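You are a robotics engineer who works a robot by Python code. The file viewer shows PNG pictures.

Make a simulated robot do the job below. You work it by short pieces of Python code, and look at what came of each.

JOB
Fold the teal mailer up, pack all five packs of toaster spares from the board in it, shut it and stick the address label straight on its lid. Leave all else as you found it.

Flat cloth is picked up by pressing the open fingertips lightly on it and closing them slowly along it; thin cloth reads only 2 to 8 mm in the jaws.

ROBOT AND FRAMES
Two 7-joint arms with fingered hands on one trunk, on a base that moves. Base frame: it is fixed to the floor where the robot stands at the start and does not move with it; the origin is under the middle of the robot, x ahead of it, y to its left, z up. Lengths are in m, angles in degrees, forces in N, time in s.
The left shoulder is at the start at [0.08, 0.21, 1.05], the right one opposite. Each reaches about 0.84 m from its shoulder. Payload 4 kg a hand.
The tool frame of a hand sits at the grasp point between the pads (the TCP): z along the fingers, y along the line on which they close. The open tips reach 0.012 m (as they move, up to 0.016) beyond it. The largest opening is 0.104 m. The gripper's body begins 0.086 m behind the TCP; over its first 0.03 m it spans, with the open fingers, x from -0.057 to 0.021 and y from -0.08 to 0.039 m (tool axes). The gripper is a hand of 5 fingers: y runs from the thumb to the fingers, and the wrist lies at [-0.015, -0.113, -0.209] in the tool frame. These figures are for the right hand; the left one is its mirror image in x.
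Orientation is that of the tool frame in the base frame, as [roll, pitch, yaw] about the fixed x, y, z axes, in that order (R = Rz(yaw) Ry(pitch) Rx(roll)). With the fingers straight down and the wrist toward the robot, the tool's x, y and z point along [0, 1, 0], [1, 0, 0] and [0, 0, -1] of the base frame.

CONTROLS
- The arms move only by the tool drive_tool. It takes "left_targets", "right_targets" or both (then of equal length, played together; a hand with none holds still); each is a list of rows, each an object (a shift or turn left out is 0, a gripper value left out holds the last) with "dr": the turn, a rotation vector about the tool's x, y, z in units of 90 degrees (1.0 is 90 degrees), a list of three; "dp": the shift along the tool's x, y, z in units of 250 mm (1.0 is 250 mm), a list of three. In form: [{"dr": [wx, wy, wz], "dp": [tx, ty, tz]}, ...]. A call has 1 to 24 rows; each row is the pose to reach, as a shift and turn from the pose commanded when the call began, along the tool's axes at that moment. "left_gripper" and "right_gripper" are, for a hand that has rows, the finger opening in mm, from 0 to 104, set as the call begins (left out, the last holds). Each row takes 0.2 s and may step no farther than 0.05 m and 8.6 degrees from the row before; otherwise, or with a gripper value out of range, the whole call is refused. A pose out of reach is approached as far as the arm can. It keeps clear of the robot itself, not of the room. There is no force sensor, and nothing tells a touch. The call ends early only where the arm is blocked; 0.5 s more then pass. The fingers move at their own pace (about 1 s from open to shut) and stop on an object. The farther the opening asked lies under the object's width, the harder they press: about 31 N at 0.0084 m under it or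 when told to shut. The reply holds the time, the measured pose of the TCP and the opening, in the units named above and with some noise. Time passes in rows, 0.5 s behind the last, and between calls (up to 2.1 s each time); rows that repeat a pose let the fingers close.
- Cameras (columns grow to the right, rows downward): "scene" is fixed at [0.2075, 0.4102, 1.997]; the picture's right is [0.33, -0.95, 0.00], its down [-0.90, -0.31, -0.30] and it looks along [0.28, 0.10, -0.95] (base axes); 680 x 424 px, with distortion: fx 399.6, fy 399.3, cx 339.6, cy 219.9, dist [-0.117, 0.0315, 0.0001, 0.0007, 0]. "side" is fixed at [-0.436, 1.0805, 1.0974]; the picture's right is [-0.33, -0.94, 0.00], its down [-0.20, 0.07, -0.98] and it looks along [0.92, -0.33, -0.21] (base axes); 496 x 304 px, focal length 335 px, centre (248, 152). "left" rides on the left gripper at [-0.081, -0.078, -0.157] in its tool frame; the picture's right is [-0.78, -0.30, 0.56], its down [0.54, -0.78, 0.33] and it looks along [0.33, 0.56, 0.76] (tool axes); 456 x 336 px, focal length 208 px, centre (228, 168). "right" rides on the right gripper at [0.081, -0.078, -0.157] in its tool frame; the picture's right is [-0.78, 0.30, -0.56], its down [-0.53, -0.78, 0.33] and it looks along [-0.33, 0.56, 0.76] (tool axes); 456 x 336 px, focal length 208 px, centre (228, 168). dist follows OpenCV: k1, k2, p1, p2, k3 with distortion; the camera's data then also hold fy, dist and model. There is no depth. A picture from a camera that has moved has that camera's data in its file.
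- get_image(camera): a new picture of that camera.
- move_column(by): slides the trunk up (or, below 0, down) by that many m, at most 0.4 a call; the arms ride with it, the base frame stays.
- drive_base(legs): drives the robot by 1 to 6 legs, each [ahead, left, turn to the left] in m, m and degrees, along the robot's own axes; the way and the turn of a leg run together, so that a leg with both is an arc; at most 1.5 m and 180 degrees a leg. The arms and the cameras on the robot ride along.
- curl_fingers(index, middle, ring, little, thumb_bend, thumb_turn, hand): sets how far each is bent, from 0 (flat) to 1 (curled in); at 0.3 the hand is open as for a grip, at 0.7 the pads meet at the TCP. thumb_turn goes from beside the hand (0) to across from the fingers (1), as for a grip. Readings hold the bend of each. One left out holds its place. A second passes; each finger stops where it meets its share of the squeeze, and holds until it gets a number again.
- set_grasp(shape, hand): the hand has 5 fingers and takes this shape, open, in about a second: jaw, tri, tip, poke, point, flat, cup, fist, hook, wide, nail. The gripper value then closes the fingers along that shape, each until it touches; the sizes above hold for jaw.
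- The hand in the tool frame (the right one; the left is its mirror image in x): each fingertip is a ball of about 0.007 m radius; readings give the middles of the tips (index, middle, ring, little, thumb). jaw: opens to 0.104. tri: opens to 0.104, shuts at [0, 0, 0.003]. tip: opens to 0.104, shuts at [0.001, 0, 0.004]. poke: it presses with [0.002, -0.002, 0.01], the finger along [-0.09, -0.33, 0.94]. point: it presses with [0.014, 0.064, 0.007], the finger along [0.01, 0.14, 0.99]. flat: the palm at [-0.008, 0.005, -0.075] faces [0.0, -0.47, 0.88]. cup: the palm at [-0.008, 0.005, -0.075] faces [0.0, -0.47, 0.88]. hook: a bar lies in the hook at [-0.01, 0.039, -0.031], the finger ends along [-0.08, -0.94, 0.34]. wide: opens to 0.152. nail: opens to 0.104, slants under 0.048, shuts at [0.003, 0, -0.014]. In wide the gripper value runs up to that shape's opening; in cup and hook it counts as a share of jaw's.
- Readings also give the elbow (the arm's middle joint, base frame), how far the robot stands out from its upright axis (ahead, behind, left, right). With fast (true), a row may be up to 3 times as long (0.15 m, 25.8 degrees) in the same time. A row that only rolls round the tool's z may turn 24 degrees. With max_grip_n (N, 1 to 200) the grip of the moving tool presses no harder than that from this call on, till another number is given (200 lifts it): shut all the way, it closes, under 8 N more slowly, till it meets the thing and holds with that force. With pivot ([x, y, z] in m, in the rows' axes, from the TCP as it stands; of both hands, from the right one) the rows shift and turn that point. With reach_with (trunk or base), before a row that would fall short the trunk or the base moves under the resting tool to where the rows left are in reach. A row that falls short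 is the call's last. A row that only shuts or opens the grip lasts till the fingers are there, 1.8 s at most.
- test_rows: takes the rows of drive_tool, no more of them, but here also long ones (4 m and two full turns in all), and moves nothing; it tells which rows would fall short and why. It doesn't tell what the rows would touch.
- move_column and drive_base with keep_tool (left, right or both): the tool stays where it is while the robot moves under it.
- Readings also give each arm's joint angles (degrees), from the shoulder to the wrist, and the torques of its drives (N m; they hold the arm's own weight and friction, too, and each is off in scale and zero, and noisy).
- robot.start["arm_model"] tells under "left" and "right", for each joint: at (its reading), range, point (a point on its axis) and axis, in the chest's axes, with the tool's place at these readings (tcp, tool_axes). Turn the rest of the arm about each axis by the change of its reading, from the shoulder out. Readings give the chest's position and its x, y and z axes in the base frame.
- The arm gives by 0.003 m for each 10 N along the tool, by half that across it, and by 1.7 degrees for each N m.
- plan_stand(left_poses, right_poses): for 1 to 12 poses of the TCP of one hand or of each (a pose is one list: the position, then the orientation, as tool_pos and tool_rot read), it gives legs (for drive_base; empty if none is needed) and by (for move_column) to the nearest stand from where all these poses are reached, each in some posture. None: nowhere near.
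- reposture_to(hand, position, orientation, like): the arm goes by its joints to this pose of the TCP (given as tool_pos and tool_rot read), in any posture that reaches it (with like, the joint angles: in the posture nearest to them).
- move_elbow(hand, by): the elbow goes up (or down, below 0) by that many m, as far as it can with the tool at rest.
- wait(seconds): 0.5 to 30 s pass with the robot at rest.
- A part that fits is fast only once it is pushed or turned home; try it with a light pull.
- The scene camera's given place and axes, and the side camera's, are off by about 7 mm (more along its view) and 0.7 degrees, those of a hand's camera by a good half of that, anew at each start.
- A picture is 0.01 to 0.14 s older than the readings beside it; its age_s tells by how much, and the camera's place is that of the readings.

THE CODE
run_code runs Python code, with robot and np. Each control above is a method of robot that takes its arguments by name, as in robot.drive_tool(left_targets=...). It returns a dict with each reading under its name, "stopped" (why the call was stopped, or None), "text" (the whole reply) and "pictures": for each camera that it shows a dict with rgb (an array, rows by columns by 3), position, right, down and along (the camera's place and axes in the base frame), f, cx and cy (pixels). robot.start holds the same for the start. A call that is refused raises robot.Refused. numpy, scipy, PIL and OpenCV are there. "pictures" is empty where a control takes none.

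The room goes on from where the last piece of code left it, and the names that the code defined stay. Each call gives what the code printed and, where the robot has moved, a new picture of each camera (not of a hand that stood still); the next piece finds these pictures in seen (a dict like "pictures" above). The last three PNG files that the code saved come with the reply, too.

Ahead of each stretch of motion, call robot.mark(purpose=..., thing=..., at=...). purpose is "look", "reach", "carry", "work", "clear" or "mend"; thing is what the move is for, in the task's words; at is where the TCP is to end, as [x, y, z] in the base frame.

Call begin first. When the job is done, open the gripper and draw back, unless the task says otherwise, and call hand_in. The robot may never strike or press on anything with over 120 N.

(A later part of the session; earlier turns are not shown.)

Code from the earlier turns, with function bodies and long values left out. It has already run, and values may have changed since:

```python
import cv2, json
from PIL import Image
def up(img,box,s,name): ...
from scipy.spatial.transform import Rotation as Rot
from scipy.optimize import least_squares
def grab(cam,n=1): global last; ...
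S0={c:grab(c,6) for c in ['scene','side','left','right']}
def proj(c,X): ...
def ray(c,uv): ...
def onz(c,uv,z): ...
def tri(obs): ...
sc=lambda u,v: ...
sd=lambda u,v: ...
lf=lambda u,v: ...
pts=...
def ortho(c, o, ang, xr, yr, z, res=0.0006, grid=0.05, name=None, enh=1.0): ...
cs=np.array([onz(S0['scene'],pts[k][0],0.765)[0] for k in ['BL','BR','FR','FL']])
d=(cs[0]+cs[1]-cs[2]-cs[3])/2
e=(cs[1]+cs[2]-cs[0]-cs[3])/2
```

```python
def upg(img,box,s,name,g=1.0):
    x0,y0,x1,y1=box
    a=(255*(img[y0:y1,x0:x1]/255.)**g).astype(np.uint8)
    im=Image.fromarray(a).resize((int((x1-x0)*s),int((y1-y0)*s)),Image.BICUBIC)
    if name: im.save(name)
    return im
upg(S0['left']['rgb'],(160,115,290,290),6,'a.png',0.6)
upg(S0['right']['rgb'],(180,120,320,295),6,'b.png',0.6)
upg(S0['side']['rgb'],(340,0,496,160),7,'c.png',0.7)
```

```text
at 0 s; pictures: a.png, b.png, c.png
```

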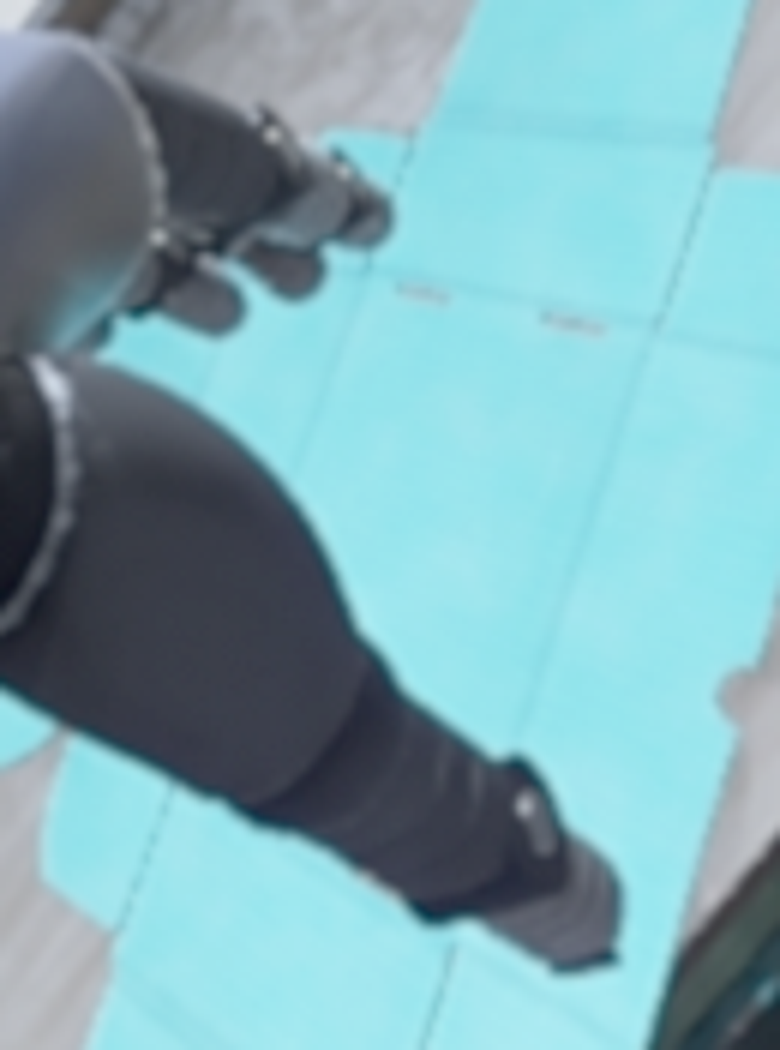

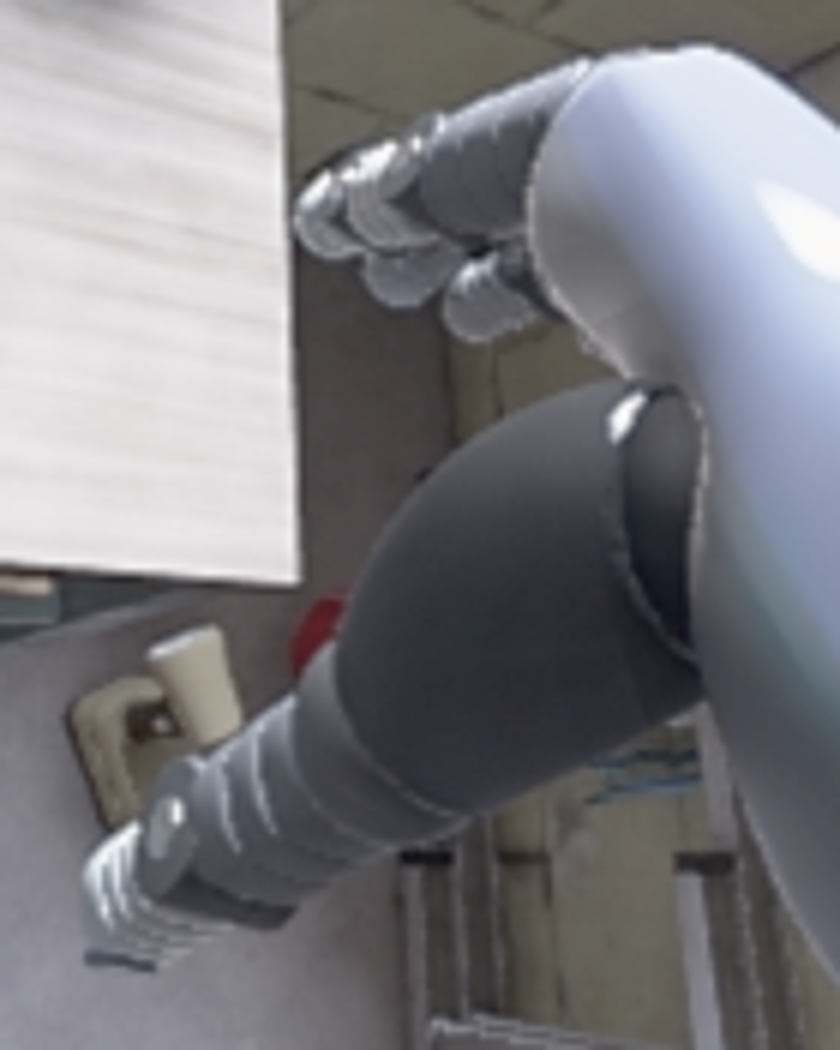

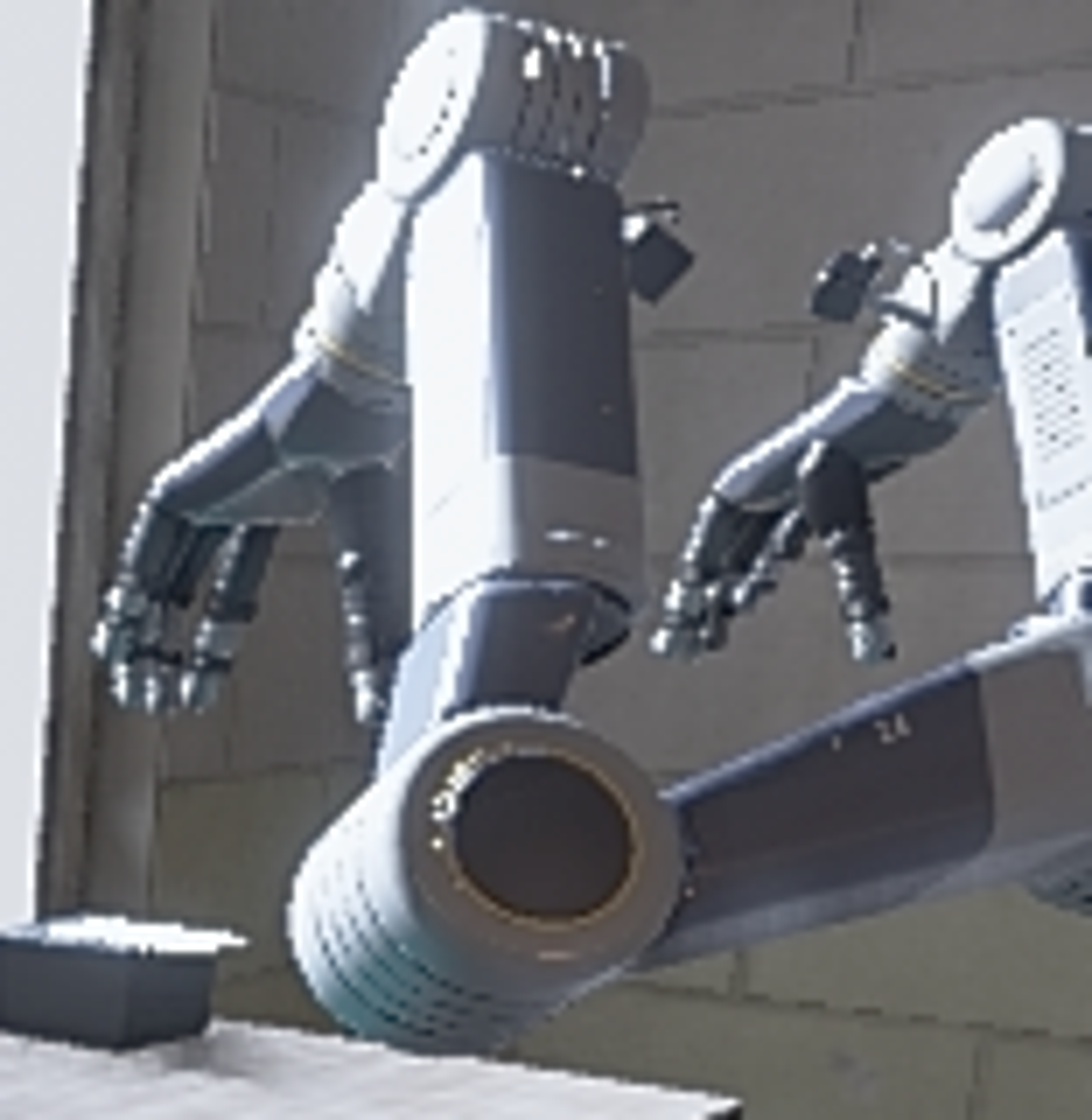

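```python
from scipy.ndimage import map_coordinates
def teal(img):
    f=img.astype(float); return (f[...,1]+f[...,2])/2-f[...,0]
# blank outline (right half), metres, initial guess from the top view
def outline(q):
    a,b,H,e,so,si,Lv,wu,Tv,tu=q  # half len, half width, wall h, ear end, spine, inner end, lid end, wing end, tuck end, tuck half
    segs=[((0.02,-b-H),(a-0.005,-b-H)),((e,-b-0.008),(e,-b-0.055)),((si,-0.02),(si,0.02)),((si,0.060),(si,0.068)),((si,-0.068),(si,-0.060)),
          ((e,b+0.008),(e,b+0.055)),((wu,0.232),(wu,0.268)),((tu,Lv+0.008),(tu,Tv-0.022)),((0.085,Tv),(0.0,Tv)),
          ((so+0.01,b-0.0025),(si-0.005,b-0.0045)),((so+0.01,-b+0.0025),(si-0.005,-b+0.0045))]
    out=[]
    for p0,p1 in segs:
        for s in (1,-1): out.append((np.array([s*p0[0],p0[1]]),np.array([s*p1[0],p1[1]])))
    return out
def frame(x,y,z,ang):
    a=np.radians(ang); T=np.eye(4); T[:3,0]=[np.sin(a),-np.cos(a),0]; T[:3,1]=[np.cos(a),np.sin(a),0]; T[:3,3]=[x,y,z]; return T
def tf(T,P):
    P=np.atleast_2d(np.array(P,float)); return P@T[:3,:3].T+T[:3,3]
def adj(c,d):
    # d: 3 shifts + 3 turns in the camera's own axes
    B=np.c_[c['right'],c['down'],c['along']]; B2=B@Rot.from_rotvec(d[3:]).as_matrix()
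    o=dict(c); o['position']=c['position']+B@d[:3]; o['right'],o['down'],o['along']=B2.T; return o
def pose(r,h):
    T=np.eye(4); T[:3,:3]=Rot.from_euler('xyz',r[h+'_tool_rot'],degrees=True).as_matrix(); T[:3,3]=r[h+'_tool_pos']; return T
r0=robot.start
for h in ['left','right']:
    T=pose(r0,h); p=proj(r0['pictures'][h],tf(T,r0[h+'_fingertips'])); print(h,p)
    im=upg(S0[h]['rgb'],(170,115,300,295),6,None,0.6); a=np.array(im)
    for q,X in zip(p,tf(T,r0[h+'_fingertips'])):
        dist=(X-r0['pictures'][h]['position'])@r0['pictures'][h]['along']
        cv2.circle(a,(int((q[0]-170)*6),int((q[1]-115)*6)),int(0.007/dist*208*6),(255,0,0),1)
    Image.fromarray(a).save('a.png' if h=='left' else 'b.png')
a=np.array(upg(S0['side']['rgb'],(345,60,480,115),9,None,0.7))
for h in ['left','right']:
    for q in proj(S0['side'],tf(pose(r0,h),r0[h+'_fingertips'])): cv2.circle(a,(int((q[0]-345)*9),int((q[1]-60)*9)),18,(255,0,0),1)
Image.fromarray(a).save('c.png')
for i in range(4):
    p=robot.get_image(camera='left')['pictures']['left']; print(p['position'],p['along'])
```

```text
left [[219.1948 155.0041]
 [207.655  163.2701]
 [193.9014 169.8813]
 [172.4015 173.6822]
 [253.3792 273.7812]]
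right [[236.5522 155.8675]
 [248.3162 164.0068]
 [262.0918 170.4815]
 [283.8209 174.0376]
 [202.6617 273.9935]]
[0.3085 0.302  1.1955] [ 0.5541  0.3329 -0.7629]
[0.3085 0.302  1.1955] [ 0.5541  0.3329 -0.7629]
[0.3085 0.302  1.1955] [ 0.5541  0.3329 -0.7629]
[0.3085 0.302  1.1955] [ 0.5541  0.3329 -0.7629]
at 0 s; pictures: a.png, b.png, c.png
```

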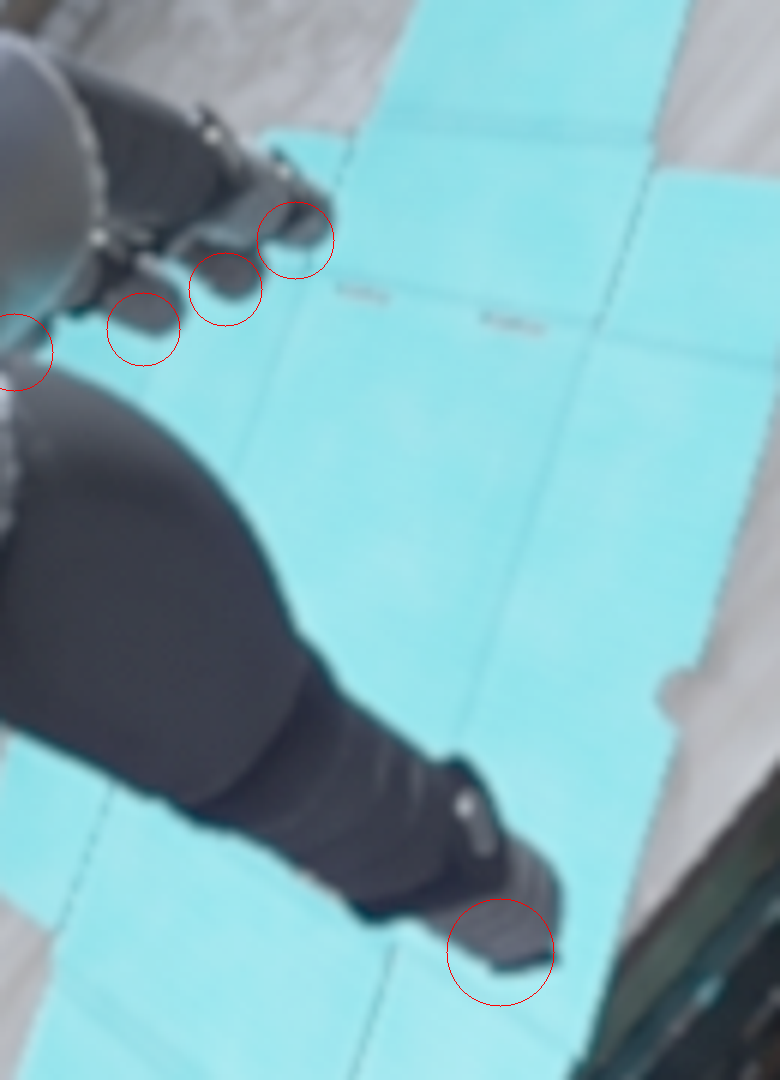

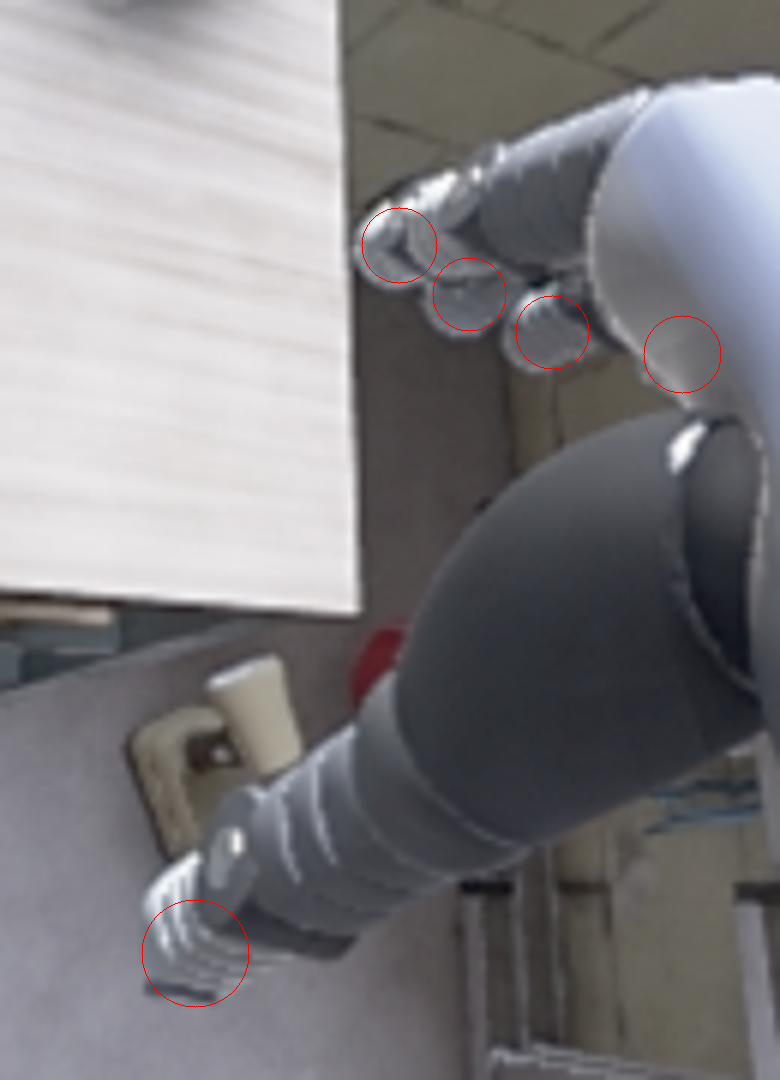

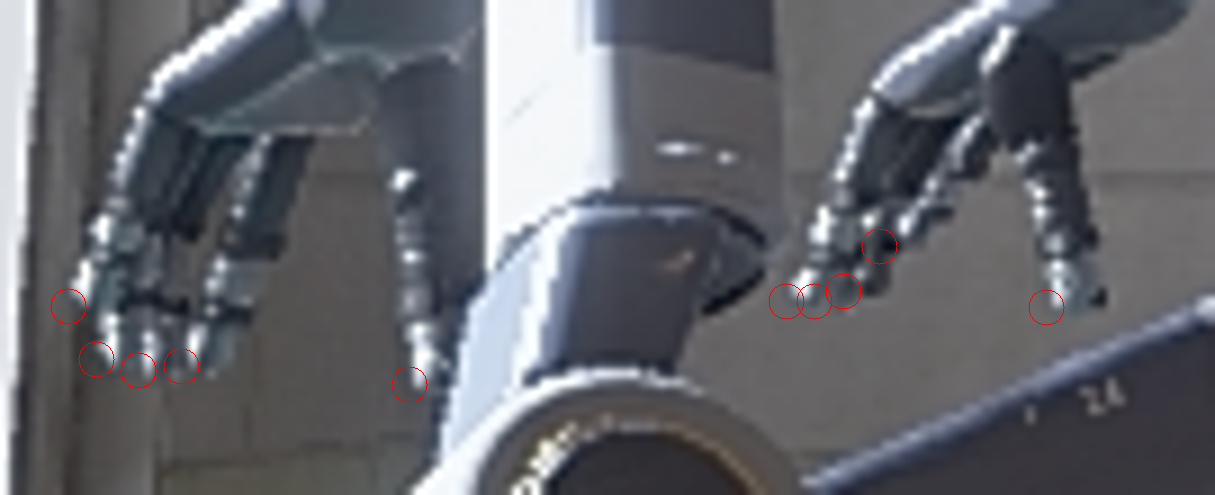

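```python
To=frame(*cs.mean(0)[:2],0.765,45)
def so(x,y): return tuple(proj(S0['scene'],tf(To,[-0.35+0.0006*(x+.5),0.42-0.0006*(y+.5),0]))[0])
def lo(x,y): return tuple(proj(S0['left'],tf(To,[-0.35+0.0006*(x+.5),0.22-0.0006*(y+.5),0]))[0])
rt=lambda u,v:(150+u/8,30+v/8)
ds=lambda u,v:(480+u/10,125+v/10)
CAM={'scene':S0['scene'],'side':S0['side']}
strip=lambda p:{k:v for k,v in p.items() if k not in('rgb','stack')}
# observations: name -> list of (camname, camdict, uv, sigma); kind: 'blank' / 'table' / 'free' / fixed xyz
OBS={}
def ob(name,kind,*l):
    OBS.setdefault(name,[kind,[]])[1].extend([(c,strip(S0[c]),uv,s) for c,uv,s in l])
ob('sLB','blank',('scene',so(386,631),.3),('side',sd(577,268),.5))
ob('sLF','blank',('scene',so(385,769),.3),('side',sd(727,289),.5))
ob('sRB','blank',('scene',so(780,630),.3),('side',sd(699,156),.5),('left',lo(758,280),.4))
ob('sRF','blank',('scene',so(781,767),.3),('side',sd(832,173),.5),('left',lo(759,414),.4))
ob('RB','blank',('scene',so(1065,579),.4),('side',sd(717,96),.6),('left',lo(1034,232),.5))
ob('RF','blank',('scene',so(1066,821),.4),('side',sd(931,116),.6),('left',lo(1033,464),.5))
ob('LB','blank',('scene',so(102,583),.4),('side',sd(390,368),.6),('left',lo(94,233),.6))
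ob('LF','blank',('scene',so(103,823),.4),('side',sd(700,420),.6))
ob('eRF','blank',('scene',so(909,930),.5),('left',lo(885,574),.6))
ob('eLF','blank',('scene',so(257,932),.5),('left',lo(247,577),.6))
ob('eLB','blank',('scene',so(256,471),.5),('left',lo(245,124),.6))
ob('wL','blank',('scene',so(276,241),.5),('side',sd(125,241),.6))
ob('tFR','table',('right',(230,217),.5),('side',(445.7,157.4),.7))
ob('tBR','table',('right',rt(588,185),.8),('scene',(540,116),1))
ob('dBL','free',('scene',ds(299,193),.5),('right',rt(290,118),.7))
ob('dBR','free',('scene',ds(635,178),.5),('right',rt(586,272),.7))
ob('dFL','free',('scene',ds(364,488),.5),('right',rt(276,350),.7))
ob('lFL','free',('scene',ds(448,588),.5),('right',rt(328,462),.7))
ob('lFR','free',('scene',ds(677,575),.5),('right',rt(541,552),.7))
ob('dbFL','table',('scene',ds(284,575),.6),('right',rt(195,492),.7))
TL=tf(pose(r0,'left'),r0['left_fingertips']); TR=tf(pose(r0,'right'),r0['right_fingertips'])
for i,(a,b) in {0:((294,214),(394,248)),1:((228,264),(465,297)),2:((147,302),(547,334))}.items():
    ob('fl%d'%i,TL[i],('left',(170+a[0]/6,115+a[1]/6),1.0)); ob('fr%d'%i,TR[i],('right',(170+b[0]/6,115+b[1]/6),1.0))
ob('fl4',TL[4],('left',(170+505/6,115+915/6),1.5),('side',(345+432/9,60+372/9),.8))
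ob('fr4',TR[4],('right',(170+197/6,115+940/6),1.5),('side',(345+1075/9,60+292/9),.8))
ob('fl1',TL[1],('side',(345+160/9,60+360/9),.8)); ob('fr0',TR[0],('side',(345+815/9,60+293/9),.8))
NAMES=['scene','side','left','right']
def BA(zprior=None,verbose=True):
    keys=[k for k in OBS if isinstance(OBS[k][0],str)]
    x0=[0]*24+[0.76]
    for k in keys:
        l=OBS[k][1]; x0+=list(tri([(c,uv) for _,c,uv,_ in l])[0])
    def res(x,show=False):
        D={n:x[6*i:6*i+6] for i,n in enumerate(NAMES)}; r=[]
        for n in NAMES:
            s=1 if n in('scene','side') else 0.55
            r+=list(D[n]/(s*np.array([.005,.005,.009,.008,.008,.008])))
        if zprior: r.append((x[24]-zprior[0])/zprior[1])
        for k,(kind,l) in OBS.items():
            if isinstance(kind,str):
                j=25+3*keys.index(k); X=x[j:j+3]
                if kind=='blank': r.append((X[2]-x[24]-0.0016)/0.0005)
                if kind=='table': r.append((X[2]-x[24])/0.0005)
            else: X=kind
            for n,c,uv,s in l:
                e=(proj(adj(c,D[n]),X)[0]-uv); r+=list(e/s)
                if show and np.abs(e/s).max()>1.8: print(k,n,e)
        return np.array(r)
    o=least_squares(res,np.array(x0,float),x_scale=0.01)
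    cov=np.linalg.inv(o.jac.T@o.jac); res(o.x,verbose)
    D={n:o.x[6*i:6*i+6] for i,n in enumerate(NAMES)}
    if verbose: print('cost',o.cost,'z',o.x[24],np.sqrt(cov[24,24])); [print(n,D[n]) for n in NAMES]
    return D,o.x[24],{k:o.x[25+3*i:28+3*i] for i,k in enumerate(keys)}
D,ZT,PT=BA()
for k in PT: print(k,PT[k])
```

```text
cost 14.766967761155412 z 0.7589945958726358 0.002270676178756575
scene [-0.0039 -0.0001  0.0173  0.0018 -0.0118 -0.0041]
side [-0.0027  0.0018 -0.0043 -0.0041 -0.0055 -0.0031]
left [-0.0002  0.0043 -0.0027  0.0003 -0.0002 -0.0034]
right [ 0.0007 -0.0006 -0.0033 -0.0017 -0.0012 -0.0001]
sLB [0.4608 0.6464 0.7606]
sLF [0.4031 0.5889 0.7606]
sRB [0.6277 0.4824 0.7607]
sRF [0.5707 0.424  0.7606]
RB [0.7691 0.3857 0.7605]
RF [0.6681 0.2841 0.7606]
LB [0.3612 0.786  0.7605]
LF [0.261  0.6836 0.7606]
eRF [0.5567 0.3016 0.7606]
eLF [0.2805 0.573  0.7606]
eLB [0.4732 0.7689 0.7606]
wL [0.5778 0.8583 0.7606]
tFR [ 0.6438 -0.2256  0.759 ]
tBR [1.1853 0.0076 0.759 ]
dBL [0.9847 0.1058 0.8257]
dBR [ 1.0307 -0.0028  0.8265]
dFL [0.886  0.0647 0.8272]
lFL [0.8599 0.0325 0.8284]
lFR [ 0.8908 -0.0392  0.8278]
dbFL [0.8834 0.0638 0.759 ]
at 0 s; pictures: none, as the robot has not moved
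```

```python
def cal(name,p): 
    o=adj(p,D[name]); return o
C0={n:cal(n,S0[n]) for n in NAMES}
cen=np.mean([PT[k] for k in ['sLB','sLF','sRB','sRF']],0)
e=(PT['RB']+PT['RF']-PT['LB']-PT['LF']); ang=np.degrees(np.arctan2(e[1],e[0]))+90
B0=frame(cen[0],cen[1],ZT,ang); print(cen,ang)
for k in PT:
    if OBS[k][0]=='blank': print(k,tf(np.linalg.inv(B0),PT[k])[0]*1000)
# table edge
im=S0['scene']['rgb'].astype(float).mean(2); E=[]
for x in list(range(100,250,10))+list(range(440,560,10)):
    y0=int(309-(x-85)*0.061); col=im[y0-8:y0+8,x]; g=-np.diff(col); k=g.argmax(); kk=np.arange(max(k-1,0),min(k+2,len(g)))
    E.append((x+.5,y0-8+1+(kk*g[kk]).sum()/g[kk].sum()))
E=onz(C0['scene'],E,ZT); m=E.mean(0); w=np.linalg.svd(E-m)[2][0]; nrm=np.array([w[1],-w[0],0]); nrm*=np.sign(nrm[0])
TH=np.degrees(np.arctan2(nrm[1],nrm[0])); NE=m@nrm; print('table heading',TH,'edge n',NE,(E-m)@nrm, PT['tFR']@nrm,PT['tBR']@nrm)
tl=np.array([-nrm[1],nrm[0],0]); print('blank n,t',cen@nrm,cen@tl)
ortho(C0['scene'],cen,ang,(-0.32,0.32),(-0.2,0.40),ZT+0.0016,res=0.0005,name='a.png',enh=3,grid=0.02)
ortho(C0['scene'],nrm*NE+tl*(cen@tl),TH,(-0.95,0.85),(-0.6,0.7),ZT,res=0.0014,grid=0.1,name='b.png')
ortho(C0['scene'],(0,0),0,(-0.5,0.5),(-0.1,0.6),0.25,res=0.001,grid=0.1,name='c.png')
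```

```text
[0.5156 0.5354 0.7606] 45.54216156573367
sLB [-116.845    40.8045    1.5865]
sLF [-117.705   -40.6209    1.6331]
sRB [117.1847  40.6981   1.6671]
sRF [117.3653 -40.8816   1.6444]
RB [285.8027  70.7015   1.4752]
RF [284.8654 -72.5611   1.6165]
LB [-285.6779   70.7186    1.5506]
LF [-285.5179  -72.5782    1.6377]
eRF [ 193.0981 -138.103     1.5931]
eLF [-194.097  -137.8391    1.603 ]
eLB [-193.791   136.9946    1.5856]
wL [-181.7367  273.9863    1.6345]
table heading 22.97221136658788 edge n 0.5048291073178269 [ 0.0008  0.0008 -0.0002 -0.0003 -0.0001 -0.0003 -0.0001  0.0001 -0.0002 -0.0005 -0.0001  0.     -0.0001 -0.0001 -0.0002  0.0001  0.      0.0005  0.0002
 -0.     -0.0003  0.     -0.0001  0.     -0.0002 -0.      0.0001] 0.5046852529026074 1.094253711292439
blank n,t 0.6836617312614156 0.29173012588995645
at 0 s; pictures: a.png, b.png, c.png
```

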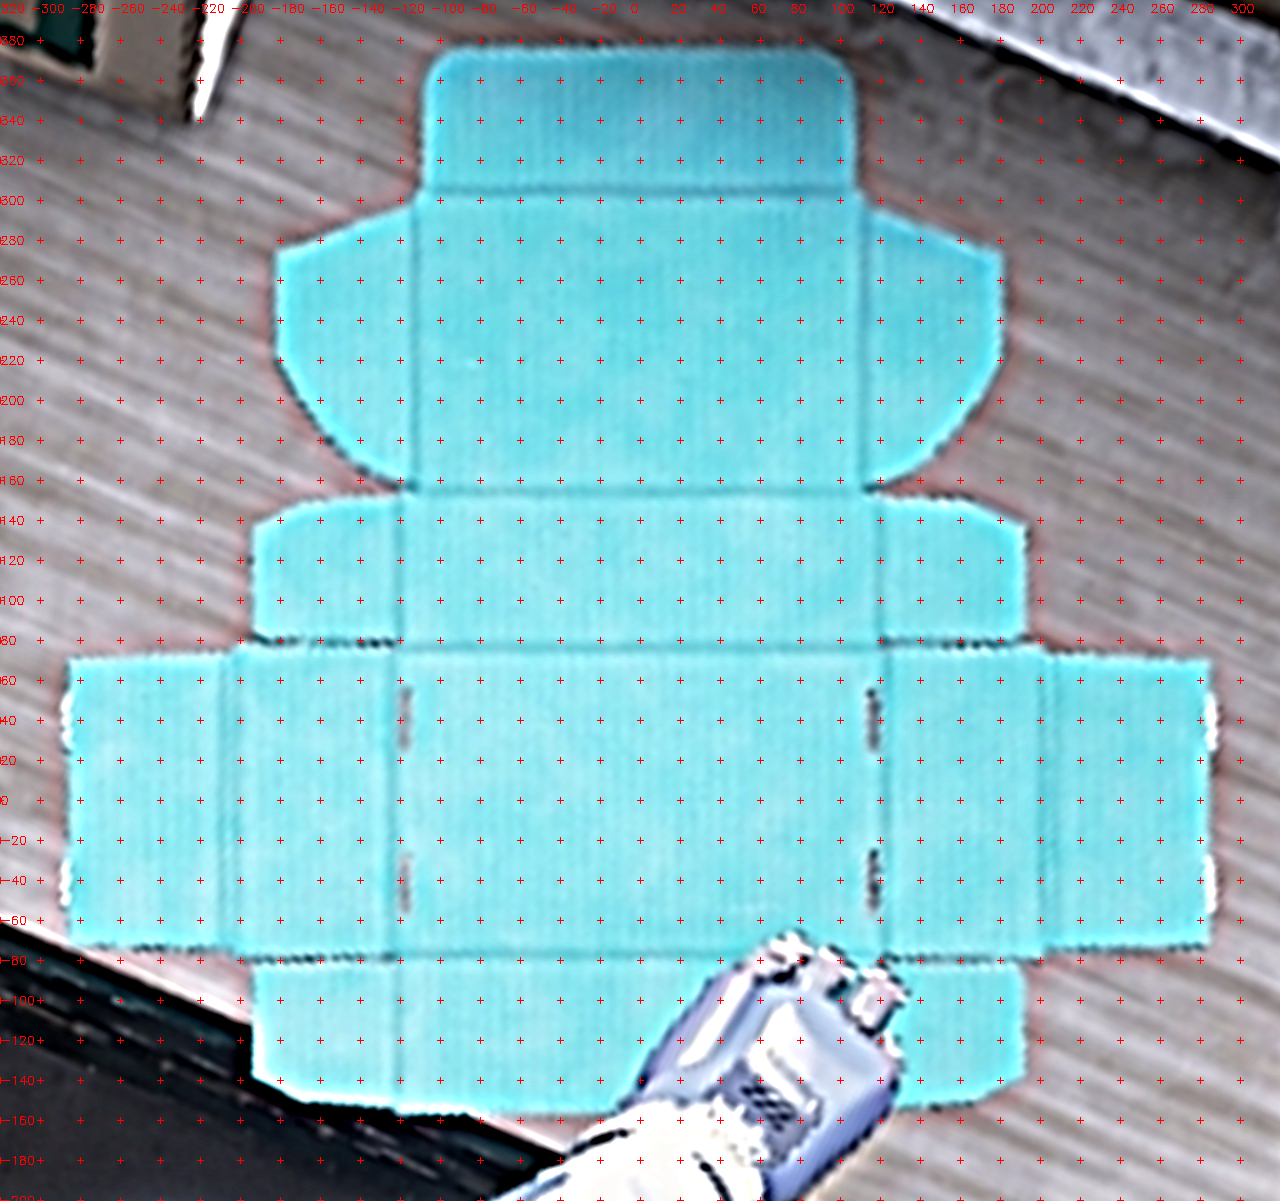

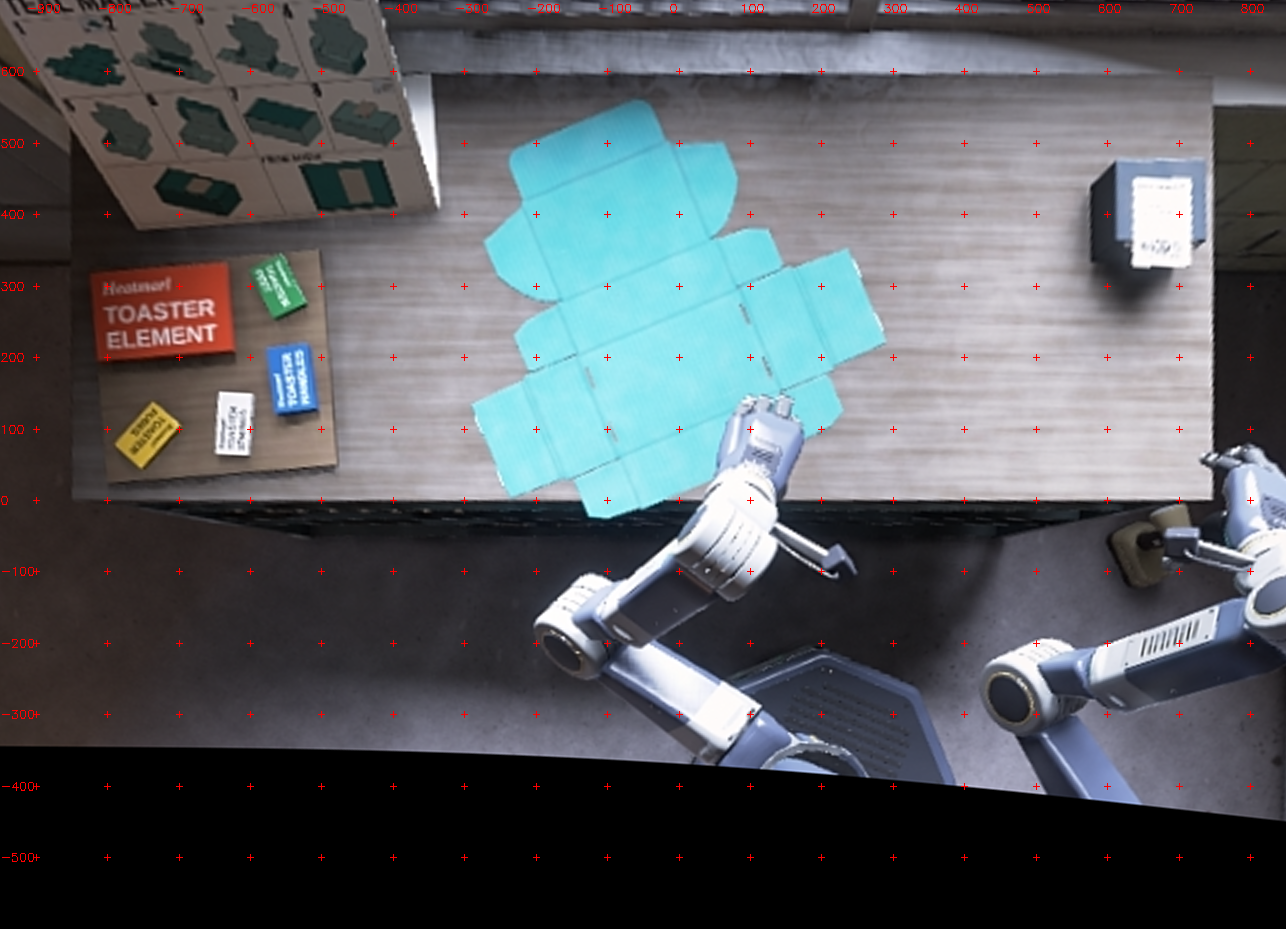

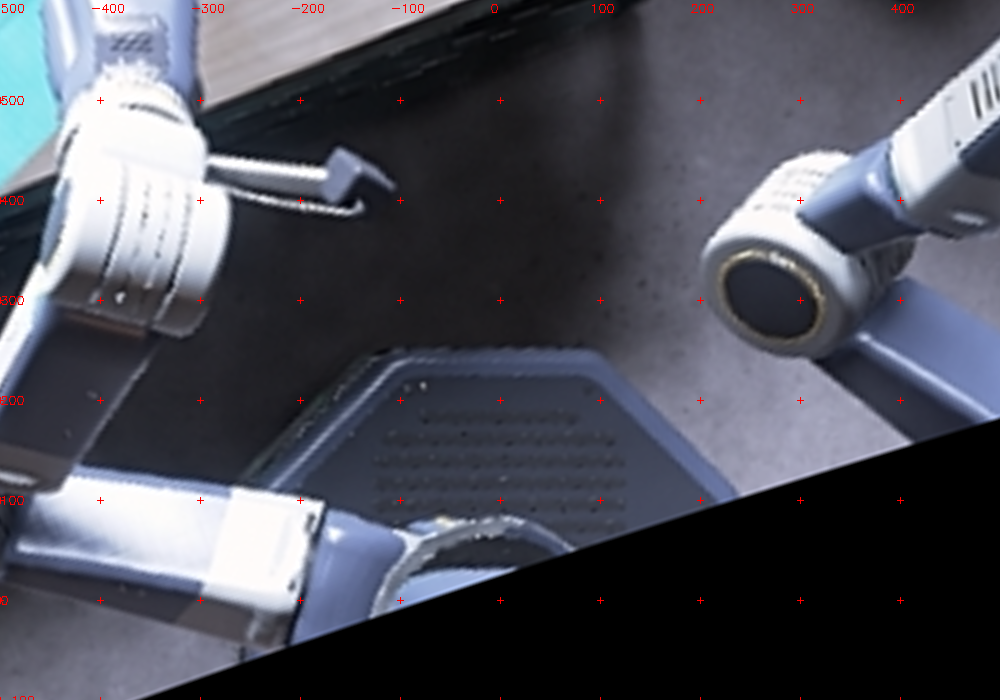

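```python
Wo=nrm*NE+tl*(cen@tl); W=frame(Wo[0],Wo[1],ZT,TH); Wi=np.linalg.inv(W)
AM=robot.start['arm_model']
def fk(h,q,full=False):
    m=AM[h]; T=np.eye(4); pts=[]; axs=[]
    for i in range(7):
        p=np.array(m['point'][i]); a=np.array(m['axis'][i]); a=a/np.linalg.norm(a)
        pts.append(T[:3,:3]@p+T[:3,3]); axs.append(T[:3,:3]@a)
        R=Rot.from_rotvec(a*np.radians(q[i]-m['at'][i])).as_matrix(); M=np.eye(4); M[:3,:3]=R; M[:3,3]=p-R@p; T=T@M
    E=np.eye(4); E[:3,:3]=Rot.from_matrix(np.array(m['tool_axes']).T).as_matrix(); E[:3,3]=m['tcp']; T=T@E
    return (T,np.array(pts),np.array(axs)) if full else T
def jac(T,pts,axs): return np.r_[np.cross(axs,T[:3,3]-pts).T,axs.T]
def ik(h,Tc,q0,it=120):
    q=np.array(q0,float); lo,hi=np.array(AM[h]['range']).T; mid=(lo+hi)/2; half=(hi-lo)/2
    for k in range(it):
        T,pts,axs=fk(h,q,True); J=jac(T,pts,axs); J[3:]*=0.25
        e=np.r_[Tc[:3,3]-T[:3,3],0.25*Rot.from_matrix(Tc[:3,:3]@T[:3,:3].T).as_rotvec()]
        Jp=J.T@np.linalg.inv(J@J.T+1e-4*np.eye(6)); g=-((q-mid)/half)**5*0.3*(k<it-15)
        dq=Jp@e+(np.eye(7)-Jp@J)@g; dq*=min(1,0.25/max(np.abs(dq).max(),1e-9))
        q=np.clip(q+np.degrees(dq),lo,hi)
    T,pts,axs=fk(h,q,True)
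    return q,np.linalg.norm(e),pts
def Rh(yaw=0,pitch=0,roll=0):
    # in the table frame (x right, y away, z up); yaw>0 points to the left; pitch>0 tips the fingers forward; roll about the forward axis
    R0=np.array([[-1,0,0],[0,1,0],[0,0,-1.]])
    return Rot.from_euler('z',yaw,degrees=True).as_matrix()@Rot.from_euler('x',pitch,degrees=True).as_matrix()@Rot.from_euler('y',roll,degrees=True).as_matrix()@R0
def Pt(p,R,tip=(0,0,0)):
    T=np.eye(4); T[:3,:3]=R; T[:3,3]=np.array(p,float)-R@np.array(tip,float); return T
FT=(0,0.105,-0.02)
key=[('left','drag0',Pt((-.15,.14,.008),Rh(-10,-12),FT)),('right','drag0',Pt((.06,.24,.008),Rh(42,-15),FT)),
('right','tilt',Pt((.07,-.03,0),Rh(20,-15),FT)),('right','hold',Pt((.07,.075,.008),Rh(20,-30),FT)),
('left','wing0',Pt((-.11,.26,.01),Rh(-75,13),FT)),('left','wing90',Pt((-.11,.12,.15),Rh(-75,13),FT)),
('left','front0',Pt((-.07,-.10,-.012),Rh(-35,13),FT)),('left','front130',Pt((-.07,-.01,.05),Rh(-35,5),FT)),
('left','side0',Pt((-.19,-.02,-.012),Rh(-10,13),FT)),('left','side90',Pt((-.13,.035,.06),Rh(-70,5),FT)),
('left','roll',Pt((-.06,.035,.09),Rh(-90,0),(0,.06,0))),('left','ear',Pt((-.17,.125,.035),Rh(-90,8),FT))]
def chestW(x,y,dz,hd=0):
    T=np.eye(4); T[:3,:3]=Rot.from_euler('z',90+hd,degrees=True).as_matrix(); T[:3,3]=[x,y,1.0485+dz-ZT]; return T
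for y,dz in [(-0.36,0.08),(-0.36,0.16),(-0.40,0.1)]:
    print('stand',y,dz); Cw=chestW(0,y,dz)
    for h,n,T in key:
        q,e,pts=ik(h,np.linalg.inv(Cw)@T,AM['left']['at'] if h=='left' else [-74,82,30,105,-80,-115,-18])
        print(' ',h,n,np.round(q),round(e,4),'elbow',np.round(tf(Cw,pts[3])[0],2),'wrist',np.round(tf(Cw,pts[5])[0],2))
```

```text
stand -0.36 0.08
  left drag0 [  65.   58. -104.  116.   37.  -75.   46.] 0.0 elbow [-0.45 -0.19  0.21] wrist [-0.2  -0.03  0.24]
  right drag0 [-47.  68.  90.  81. -47. -82. -79.] 0.0 elbow [-0.01 -0.11  0.26] wrist [0.18 0.13 0.25]
  right tilt [-94.  89. 140. 137. -23. -56. -89.] 0.0 elbow [-0.09 -0.32  0.38] wrist [ 0.14 -0.18  0.24]
  right hold [-76.  81. 104. 112. -70. -77. -59.] 0.0 elbow [-0.08 -0.23  0.33] wrist [ 0.12 -0.01  0.28]
  left wing0 [ 31.  53. -46.  35.  87. -77. -92.] 0.0 elbow [-0.34 -0.09  0.18] wrist [-0.36  0.21  0.15]
  left wing90 [ 68.  56. -73.  91.  98. -79. -60.] 0.0 elbow [-0.44 -0.21  0.2 ] wrist [-0.36  0.07  0.29]
  left front0 [  38.  -62.    7.  124.   63.  -65. -107.] 0.0 elbow [-0.04 -0.5   0.25] wrist [-0.23 -0.3   0.12]
  left front130 [  80.   75. -147.  138.   -8.  -44.   66.] 0.0102 elbow [-0.5  -0.24  0.31] wrist [-0.22 -0.19  0.22]
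  left side0 [ 43. -53.   5. 123.  59. -53. -85.] 0.0 elbow [-0.04 -0.47  0.2 ] wrist [-0.25 -0.27  0.12]
  left side90 [  92.   60. -102.  107.   93.  -65.  -59.] 0.0 elbow [-0.47 -0.31  0.22] wrist [-0.36 -0.03  0.23]
  left roll [ 57.  64. -85. 103.  93. -75. -49.] 0.0 elbow [-0.45 -0.15  0.24] wrist [-0.23  0.05  0.3 ]
  left ear [ 57.  58. -75.  59. 100. -87. -93.] 0.0 elbow [-0.43 -0.16  0.21] wrist [-0.41  0.14  0.19]
stand -0.36 0.16
  left drag0 [  71.   44. -112.  106.   25.  -67.   39.] 0.0 elbow [-0.42 -0.23  0.24] wrist [-0.2  -0.03  0.24]
  right drag0 [-44.  46.  74.  73. -24. -80. -67.] 0.0 elbow [ 0.05 -0.14  0.24] wrist [0.18 0.13 0.25]
  right tilt [-97.  74. 147. 124. -10. -55. -87.] 0.0159 elbow [-0.08 -0.33  0.38] wrist [ 0.14 -0.17  0.24]
  right hold [-78.  67. 111. 105. -56. -73. -56.] 0.0 elbow [-0.06 -0.24  0.34] wrist [ 0.12 -0.01  0.28]
  left wing0 [  18.   57.  -23.    5.   75.  -73. -113.] 0.0 elbow [-0.29 -0.06  0.27] wrist [-0.36  0.21  0.15]
  left wing90 [ 69.  45. -75.  85.  90. -78. -70.] 0.0 elbow [-0.41 -0.22  0.24] wrist [-0.36  0.07  0.29]
  left front0 [  28.  -54.    6.  106.   70.  -53. -111.] 0.0 elbow [-0.09 -0.51  0.29] wrist [-0.23 -0.3   0.12]
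  left front130 [ 11. -41.  -2. 124.  33. -55. -57.] 0.0 elbow [-0.17 -0.49  0.24] wrist [-0.22 -0.19  0.22]
  left side0 [ 37. -47.   5. 106.  67. -44. -95.] 0.0 elbow [-0.07 -0.47  0.26] wrist [-0.25 -0.27  0.12]
  left side90 [  58.    4.  -29.   98.   45. -104.  -88.] 0.0 elbow [-0.22 -0.29  0.15] wrist [-0.36 -0.03  0.23]
  left roll [ 60.  51. -90.  97.  82. -73. -57.] 0.0 elbow [-0.42 -0.18  0.26] wrist [-0.23  0.05  0.3 ]
  left ear [  51.   50.  -69.   47.   93.  -84. -104.] 0.0 elbow [-0.39 -0.15  0.25] wrist [-0.41  0.14  0.19]
stand -0.4 0.1
  left drag0 [ 61.  46. -94. 106.  33. -77.  34.] 0.0 elbow [-0.41 -0.24  0.18] wrist [-0.2  -0.03  0.24]
  right drag0 [-40.  63.  82.  68. -41. -80. -72.] 0.0 elbow [ 0.03 -0.13  0.25] wrist [0.18 0.13 0.25]
  right tilt [-89.  82. 134. 129. -28. -59. -84.] 0.0 elbow [-0.09 -0.33  0.36] wrist [ 0.14 -0.18  0.24]
  right hold [-70.  75. 102. 102. -67. -78. -56.] 0.0 elbow [-0.07 -0.24  0.32] wrist [ 0.12 -0.01  0.28]
  left wing0 [  15.   68.  -20.    2.   73.  -75. -111.] 0.0485 elbow [-0.29 -0.06  0.26] wrist [-0.35  0.22  0.18]
  left wing90 [ 60.  56. -70.  80.  97. -79. -65.] 0.0 elbow [-0.43 -0.22  0.22] wrist [-0.36  0.07  0.29]
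  left front0 [ 20. -54.   3. 119.  60. -50. -90.] 0.0 elbow [-0.12 -0.56  0.23] wrist [-0.23 -0.3   0.12]
  left front130 [  78.   71. -140.  131.    3.  -41.   58.] 0.0 elbow [-0.49 -0.27  0.31] wrist [-0.22 -0.19  0.22]
  left side0 [ 32. -45.   1. 118.  50. -44. -71.] 0.0 elbow [-0.09 -0.51  0.19] wrist [-0.25 -0.27  0.12]
  left side90 [ 84.  46. -89.  98.  83. -75. -62.] 0.0 elbow [-0.42 -0.32  0.18] wrist [-0.36 -0.03  0.23]
  left roll [ 52.  62. -83.  93.  92. -75. -54.] 0.0 elbow [-0.43 -0.17  0.25] wrist [-0.23  0.05  0.3 ]
  left ear [  45.   58.  -67.   43.   97.  -88. -100.] 0.0 elbow [-0.4  -0.16  0.23] wrist [-0.41  0.14  0.19]
at 0 s; pictures: none, as the robot has not moved
```

```python
from scipy.spatial.transform import Slerp
RD=robot.start
CMD={h:pose(RD,h) for h in('left','right')}
LOG=[]
def chest(r=None):
    r=r or RD; T=np.eye(4); T[:3,:3]=Rot.from_matrix(np.array(r['chest axes']).T).as_matrix(); T[:3,3]=r['chest position']; return T
def cur(h): return Wi@CMD[h]
def meas(h): return Wi@pose(RD,h)
def tips(h): return tf(meas(h),RD[h+'_fingertips'])
def sync(hs=('left','right')):
    for h in hs: CMD[h]=pose(RD,h)
def upd(r):
    global RD
    RD={**RD,**r}; LOG.append({k:v for k,v in r.items() if k not in('pictures','text')})
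    if r.get('stopped'): print('STOPPED:',r['stopped'])
    return r
def rep(h):
    m=meas(h); c=cur(h); er=Rot.from_matrix(m[:3,:3]@c[:3,:3].T).as_rotvec(degrees=True)
    print(h,'t',RD['time_s'],'tcp',np.round(m[:3,3]*1000,1),'err',np.round((m[:3,3]-c[:3,3])*1000,1),np.round(er,1),'gap',RD[h+'_finger_gap'],'bend',RD[h+'_bend'])
    print('   q',RD[h+'_joint angles'],'tau',RD[h+'_joint torques'],'elbow',np.round(tf(Wi,RD[h+'_elbow'])[0],2))
    print('   tips',np.round(tips(h)*1000,1).tolist())
def interp(A,B,s,tip):
    R=Slerp([0,1],Rot.from_matrix([A[:3,:3],B[:3,:3]]))(s).as_matrix(); pa=tf(A,tip)[0]; pb=tf(B,tip)[0]
    return Pt(pa+(pb-pa)*s,R,tip)
def dist(A,B): return np.linalg.norm(A[:3,3]-B[:3,3]),np.degrees(Rot.from_matrix(A[:3,:3].T@B[:3,:3]).magnitude())
def path(start,wps,step=0.04,astep=7.5,tip=(0,0,0),n=None):
    # wps: poses or (pose, step); returns one pose a row, evenly in time along the whole way
    Ps=[start]; ts=[0]
    for w in wps:
        T,st=(w if isinstance(w,tuple) else (w,step))
        d,a=dist(Ps[-1],T); d=max(d,np.linalg.norm(tf(T,tip)-tf(Ps[-1],tip)))
        ts.append(ts[-1]+max(d/st,a/astep,1e-6)); Ps.append(T)
    N=n or max(1,int(np.ceil(ts[-1]-1e-6))); out=[]
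    for t in np.linspace(0,ts[-1],N+1)[1:]:
        k=min(np.searchsorted(ts,t-1e-12),len(ts)-1); k=max(k,1)
        out.append(interp(Ps[k-1],Ps[k],float(np.clip((t-ts[k-1])/(ts[k]-ts[k-1]),0,1)),tip))
    return out
def rows(h,Ps):
    Ci=np.linalg.inv(cur(h)); o=[]
    for P in Ps:
        M=Ci@P; o.append({'dp':(M[:3,3]/0.25).tolist(),'dr':(Rot.from_matrix(M[:3,:3]).as_rotvec(degrees=True)/90).tolist()})
    return o
def pad(L,R):
    if L and R:
        n=max(len(L),len(R)); L=L+[L[-1]]*(n-len(L)); R=R+[R[-1]]*(n-len(R))
    return L,R
def test(L=None,R=None):
    L,R=pad(L,R); kw={}
    def thin(P): 
        return P if len(P)<=24 else [P[int(round(i))] for i in np.linspace(0,len(P)-1,24)]
    if L: kw['left_targets']=rows('left',thin(L))
    if R: kw['right_targets']=rows('right',thin(R))
    print(robot.test_rows(**kw)['text'])
def play(L=None,R=None,lg=None,rg=None,**kw0):
    L,R=pad(L,R); n=len(L or R); k=int(np.ceil(n/24)); b=np.linspace(0,n,k+1).round().astype(int)
    for i in range(k):
        kw=dict(kw0); seg={}
        for h,P,g in(('left',L,lg),('right',R,rg)):
            if P:
                seg[h]=P[b[i]:b[i+1]]; kw[h+'_targets']=rows(h,seg[h])
                if g is not None and i==0: kw[h+'_gripper']=g
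        r=upd(robot.drive_tool(**kw))
        for h in seg: CMD[h]=W@seg[h][-1]
        bad=r.get('stopped') or any(dist(cur(h),meas(h))[0]>0.02 for h in seg)
        if bad:
            print(r['text']); return False
    return True
def mark(p,thing,T): 
    x=(W@T)[:3,3] if np.ndim(T)==2 else tf(W,T)[0]
    robot.mark(purpose=p,thing=thing,at=[float(round(v,4)) for v in x])
def posrot(T):
    M=W@T; return M[:3,3].tolist(),Rot.from_matrix(M[:3,:3]).as_euler('xyz',degrees=True).tolist()
QL=[65,55,-90,105,60,-80,0]; QR=[65,55,90,105,-60,-80,0]
print(fk('left',QL),fk('right',QR))
key[4]=('left','wing0',Pt((-.11,.26,.01),Rh(-72,13),FT))
for y,dz in [(-0.38,0.07),(-0.47,0.16)]:
    print('stand',y,dz); Cw=chestW(0,y,dz)
    for h,n,T in key:
        q,e,pts=ik(h,np.linalg.inv(Cw)@T,QL if h=='left' else QR)
        print(' ',h,n,np.round(q),round(e,4),'elbow',np.round(tf(Cw,pts[3])[0],2),'wrist',np.round(tf(Cw,pts[5])[0],2))
print(tf(W,[0,-0.38,0]))
```

```text
[[ 0.6142  0.7346 -0.2882  0.4018]
 [ 0.7863 -0.6009  0.1439  0.1975]
 [-0.0675 -0.315  -0.9467 -0.3478]
 [ 0.      0.      0.      1.    ]] [[ 0.2079 -0.9318  0.2976 -0.132 ]
 [-0.9755 -0.1753  0.1327 -0.4809]
 [-0.0714 -0.3179 -0.9454 -0.3523]
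 [ 0.      0.      0.      1.    ]]
stand -0.38 0.07
  left drag0 [  61.   60. -100.  113.   41.  -75.   45.] 0.0 elbow [-0.45 -0.19  0.21] wrist [-0.2  -0.03  0.24]
  right drag0 [-41. 102. 129.  76. -88. -50. 172.] 0.4713 elbow [ 0.01 -0.09  0.43] wrist [0.12 0.12 0.26]
  right tilt [-40. 124. 147. 144.  10. -26. 172.] 0.2512 elbow [ 0.05 -0.13  0.54] wrist [ 0.2  -0.17  0.29]
  right hold [-82.  98. 114. 101. -90. -59. 172.] 0.6612 elbow [-0.08 -0.28  0.41] wrist [ 0.01 -0.03  0.28]
  left wing0 [ 29.  54. -44.  34.  86. -75. -89.] 0.0 elbow [-0.34 -0.1   0.17] wrist [-0.36  0.2   0.15]
  left wing90 [ 64.  58. -71.  87. 100. -79. -60.] 0.0 elbow [-0.44 -0.21  0.2 ] wrist [-0.36  0.07  0.29]
  left front0 [ 107.   77. -147.  137. -164.  -57.   84.] 0.6982 elbow [-0.49 -0.4   0.31] wrist [-0.27 -0.22  0.21]
  left front130 [  79.   75. -141.  138.    2.  -44.   61.] 0.0 elbow [-0.5  -0.26  0.3 ] wrist [-0.22 -0.19  0.22]
  left side0 [ 107.   73. -147.  132.  -57.  -43.   97.] 0.2234 elbow [-0.48 -0.4   0.29] wrist [-0.27 -0.21  0.19]
  left side90 [ 88.  55. -94. 105.  90. -71. -58.] 0.0 elbow [-0.46 -0.31  0.19] wrist [-0.36 -0.03  0.23]
  left roll [ 54.  66. -83.  99.  95. -76. -50.] 0.0 elbow [-0.44 -0.16  0.24] wrist [-0.23  0.05  0.3 ]
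  left ear [ 52.  60. -72.  54. 101. -88. -94.] 0.0 elbow [-0.42 -0.16  0.2 ] wrist [-0.41  0.14  0.19]
stand -0.47 0.16
  left drag0 [ 45.  34. -72.  84.  25. -71.  17.] 0.0 elbow [-0.34 -0.29  0.2 ] wrist [-0.2  -0.03  0.24]
  right drag0 [-30.  81. 124.  42. -88. -49. 172.] 0.5455 elbow [ 0.05 -0.14  0.41] wrist [0.11 0.11 0.26]
  right tilt [-26. 116. 147. 122.   2. -24. 172.] 0.2945 elbow [ 0.09 -0.16  0.6 ] wrist [ 0.24 -0.17  0.34]
  right hold [-64.  86. 122.  76. -90. -52. 172.] 0.6771 elbow [-0.07 -0.28  0.44] wrist [ 0.01 -0.03  0.28]
  left wing0 [   6.   80.  -24.    2.   89.  -68. -130.] 0.3172 elbow [-0.25 -0.1   0.38] wrist [-0.26  0.2   0.35]
  left wing90 [ 43.  54. -59.  55.  93. -78. -78.] 0.0 elbow [-0.38 -0.23  0.27] wrist [-0.36  0.07  0.29]
  left front0 [  98.   54. -147.  106.  -49.  -20.   83.] 0.1367 elbow [-0.46 -0.44  0.29] wrist [-0.26 -0.25  0.16]
  left front130 [  76.   57. -131.  111.   18.  -34.   36.] 0.0 elbow [-0.46 -0.35  0.3 ] wrist [-0.22 -0.19  0.22]
  left side0 [  95.   53. -147.  101.  -42.  -33.   95.] 0.0546 elbow [-0.46 -0.42  0.28] wrist [-0.26 -0.25  0.14]
  left side90 [ 65.  40. -74.  76.  77. -74. -72.] 0.0 elbow [-0.39 -0.33  0.22] wrist [-0.36 -0.03  0.23]
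  left roll [ 39.  57. -75.  70.  88. -75. -68.] 0.0 elbow [-0.38 -0.21  0.28] wrist [-0.23  0.05  0.3 ]
  left ear [  15.   74.  -34.    2.   79.  -84. -131.] 0.1632 elbow [-0.29 -0.12  0.35] wrist [-0.35  0.17  0.29]
[[0.0011 0.3173 0.759 ]]
at 0 s; pictures: none, as the robot has not moved
```

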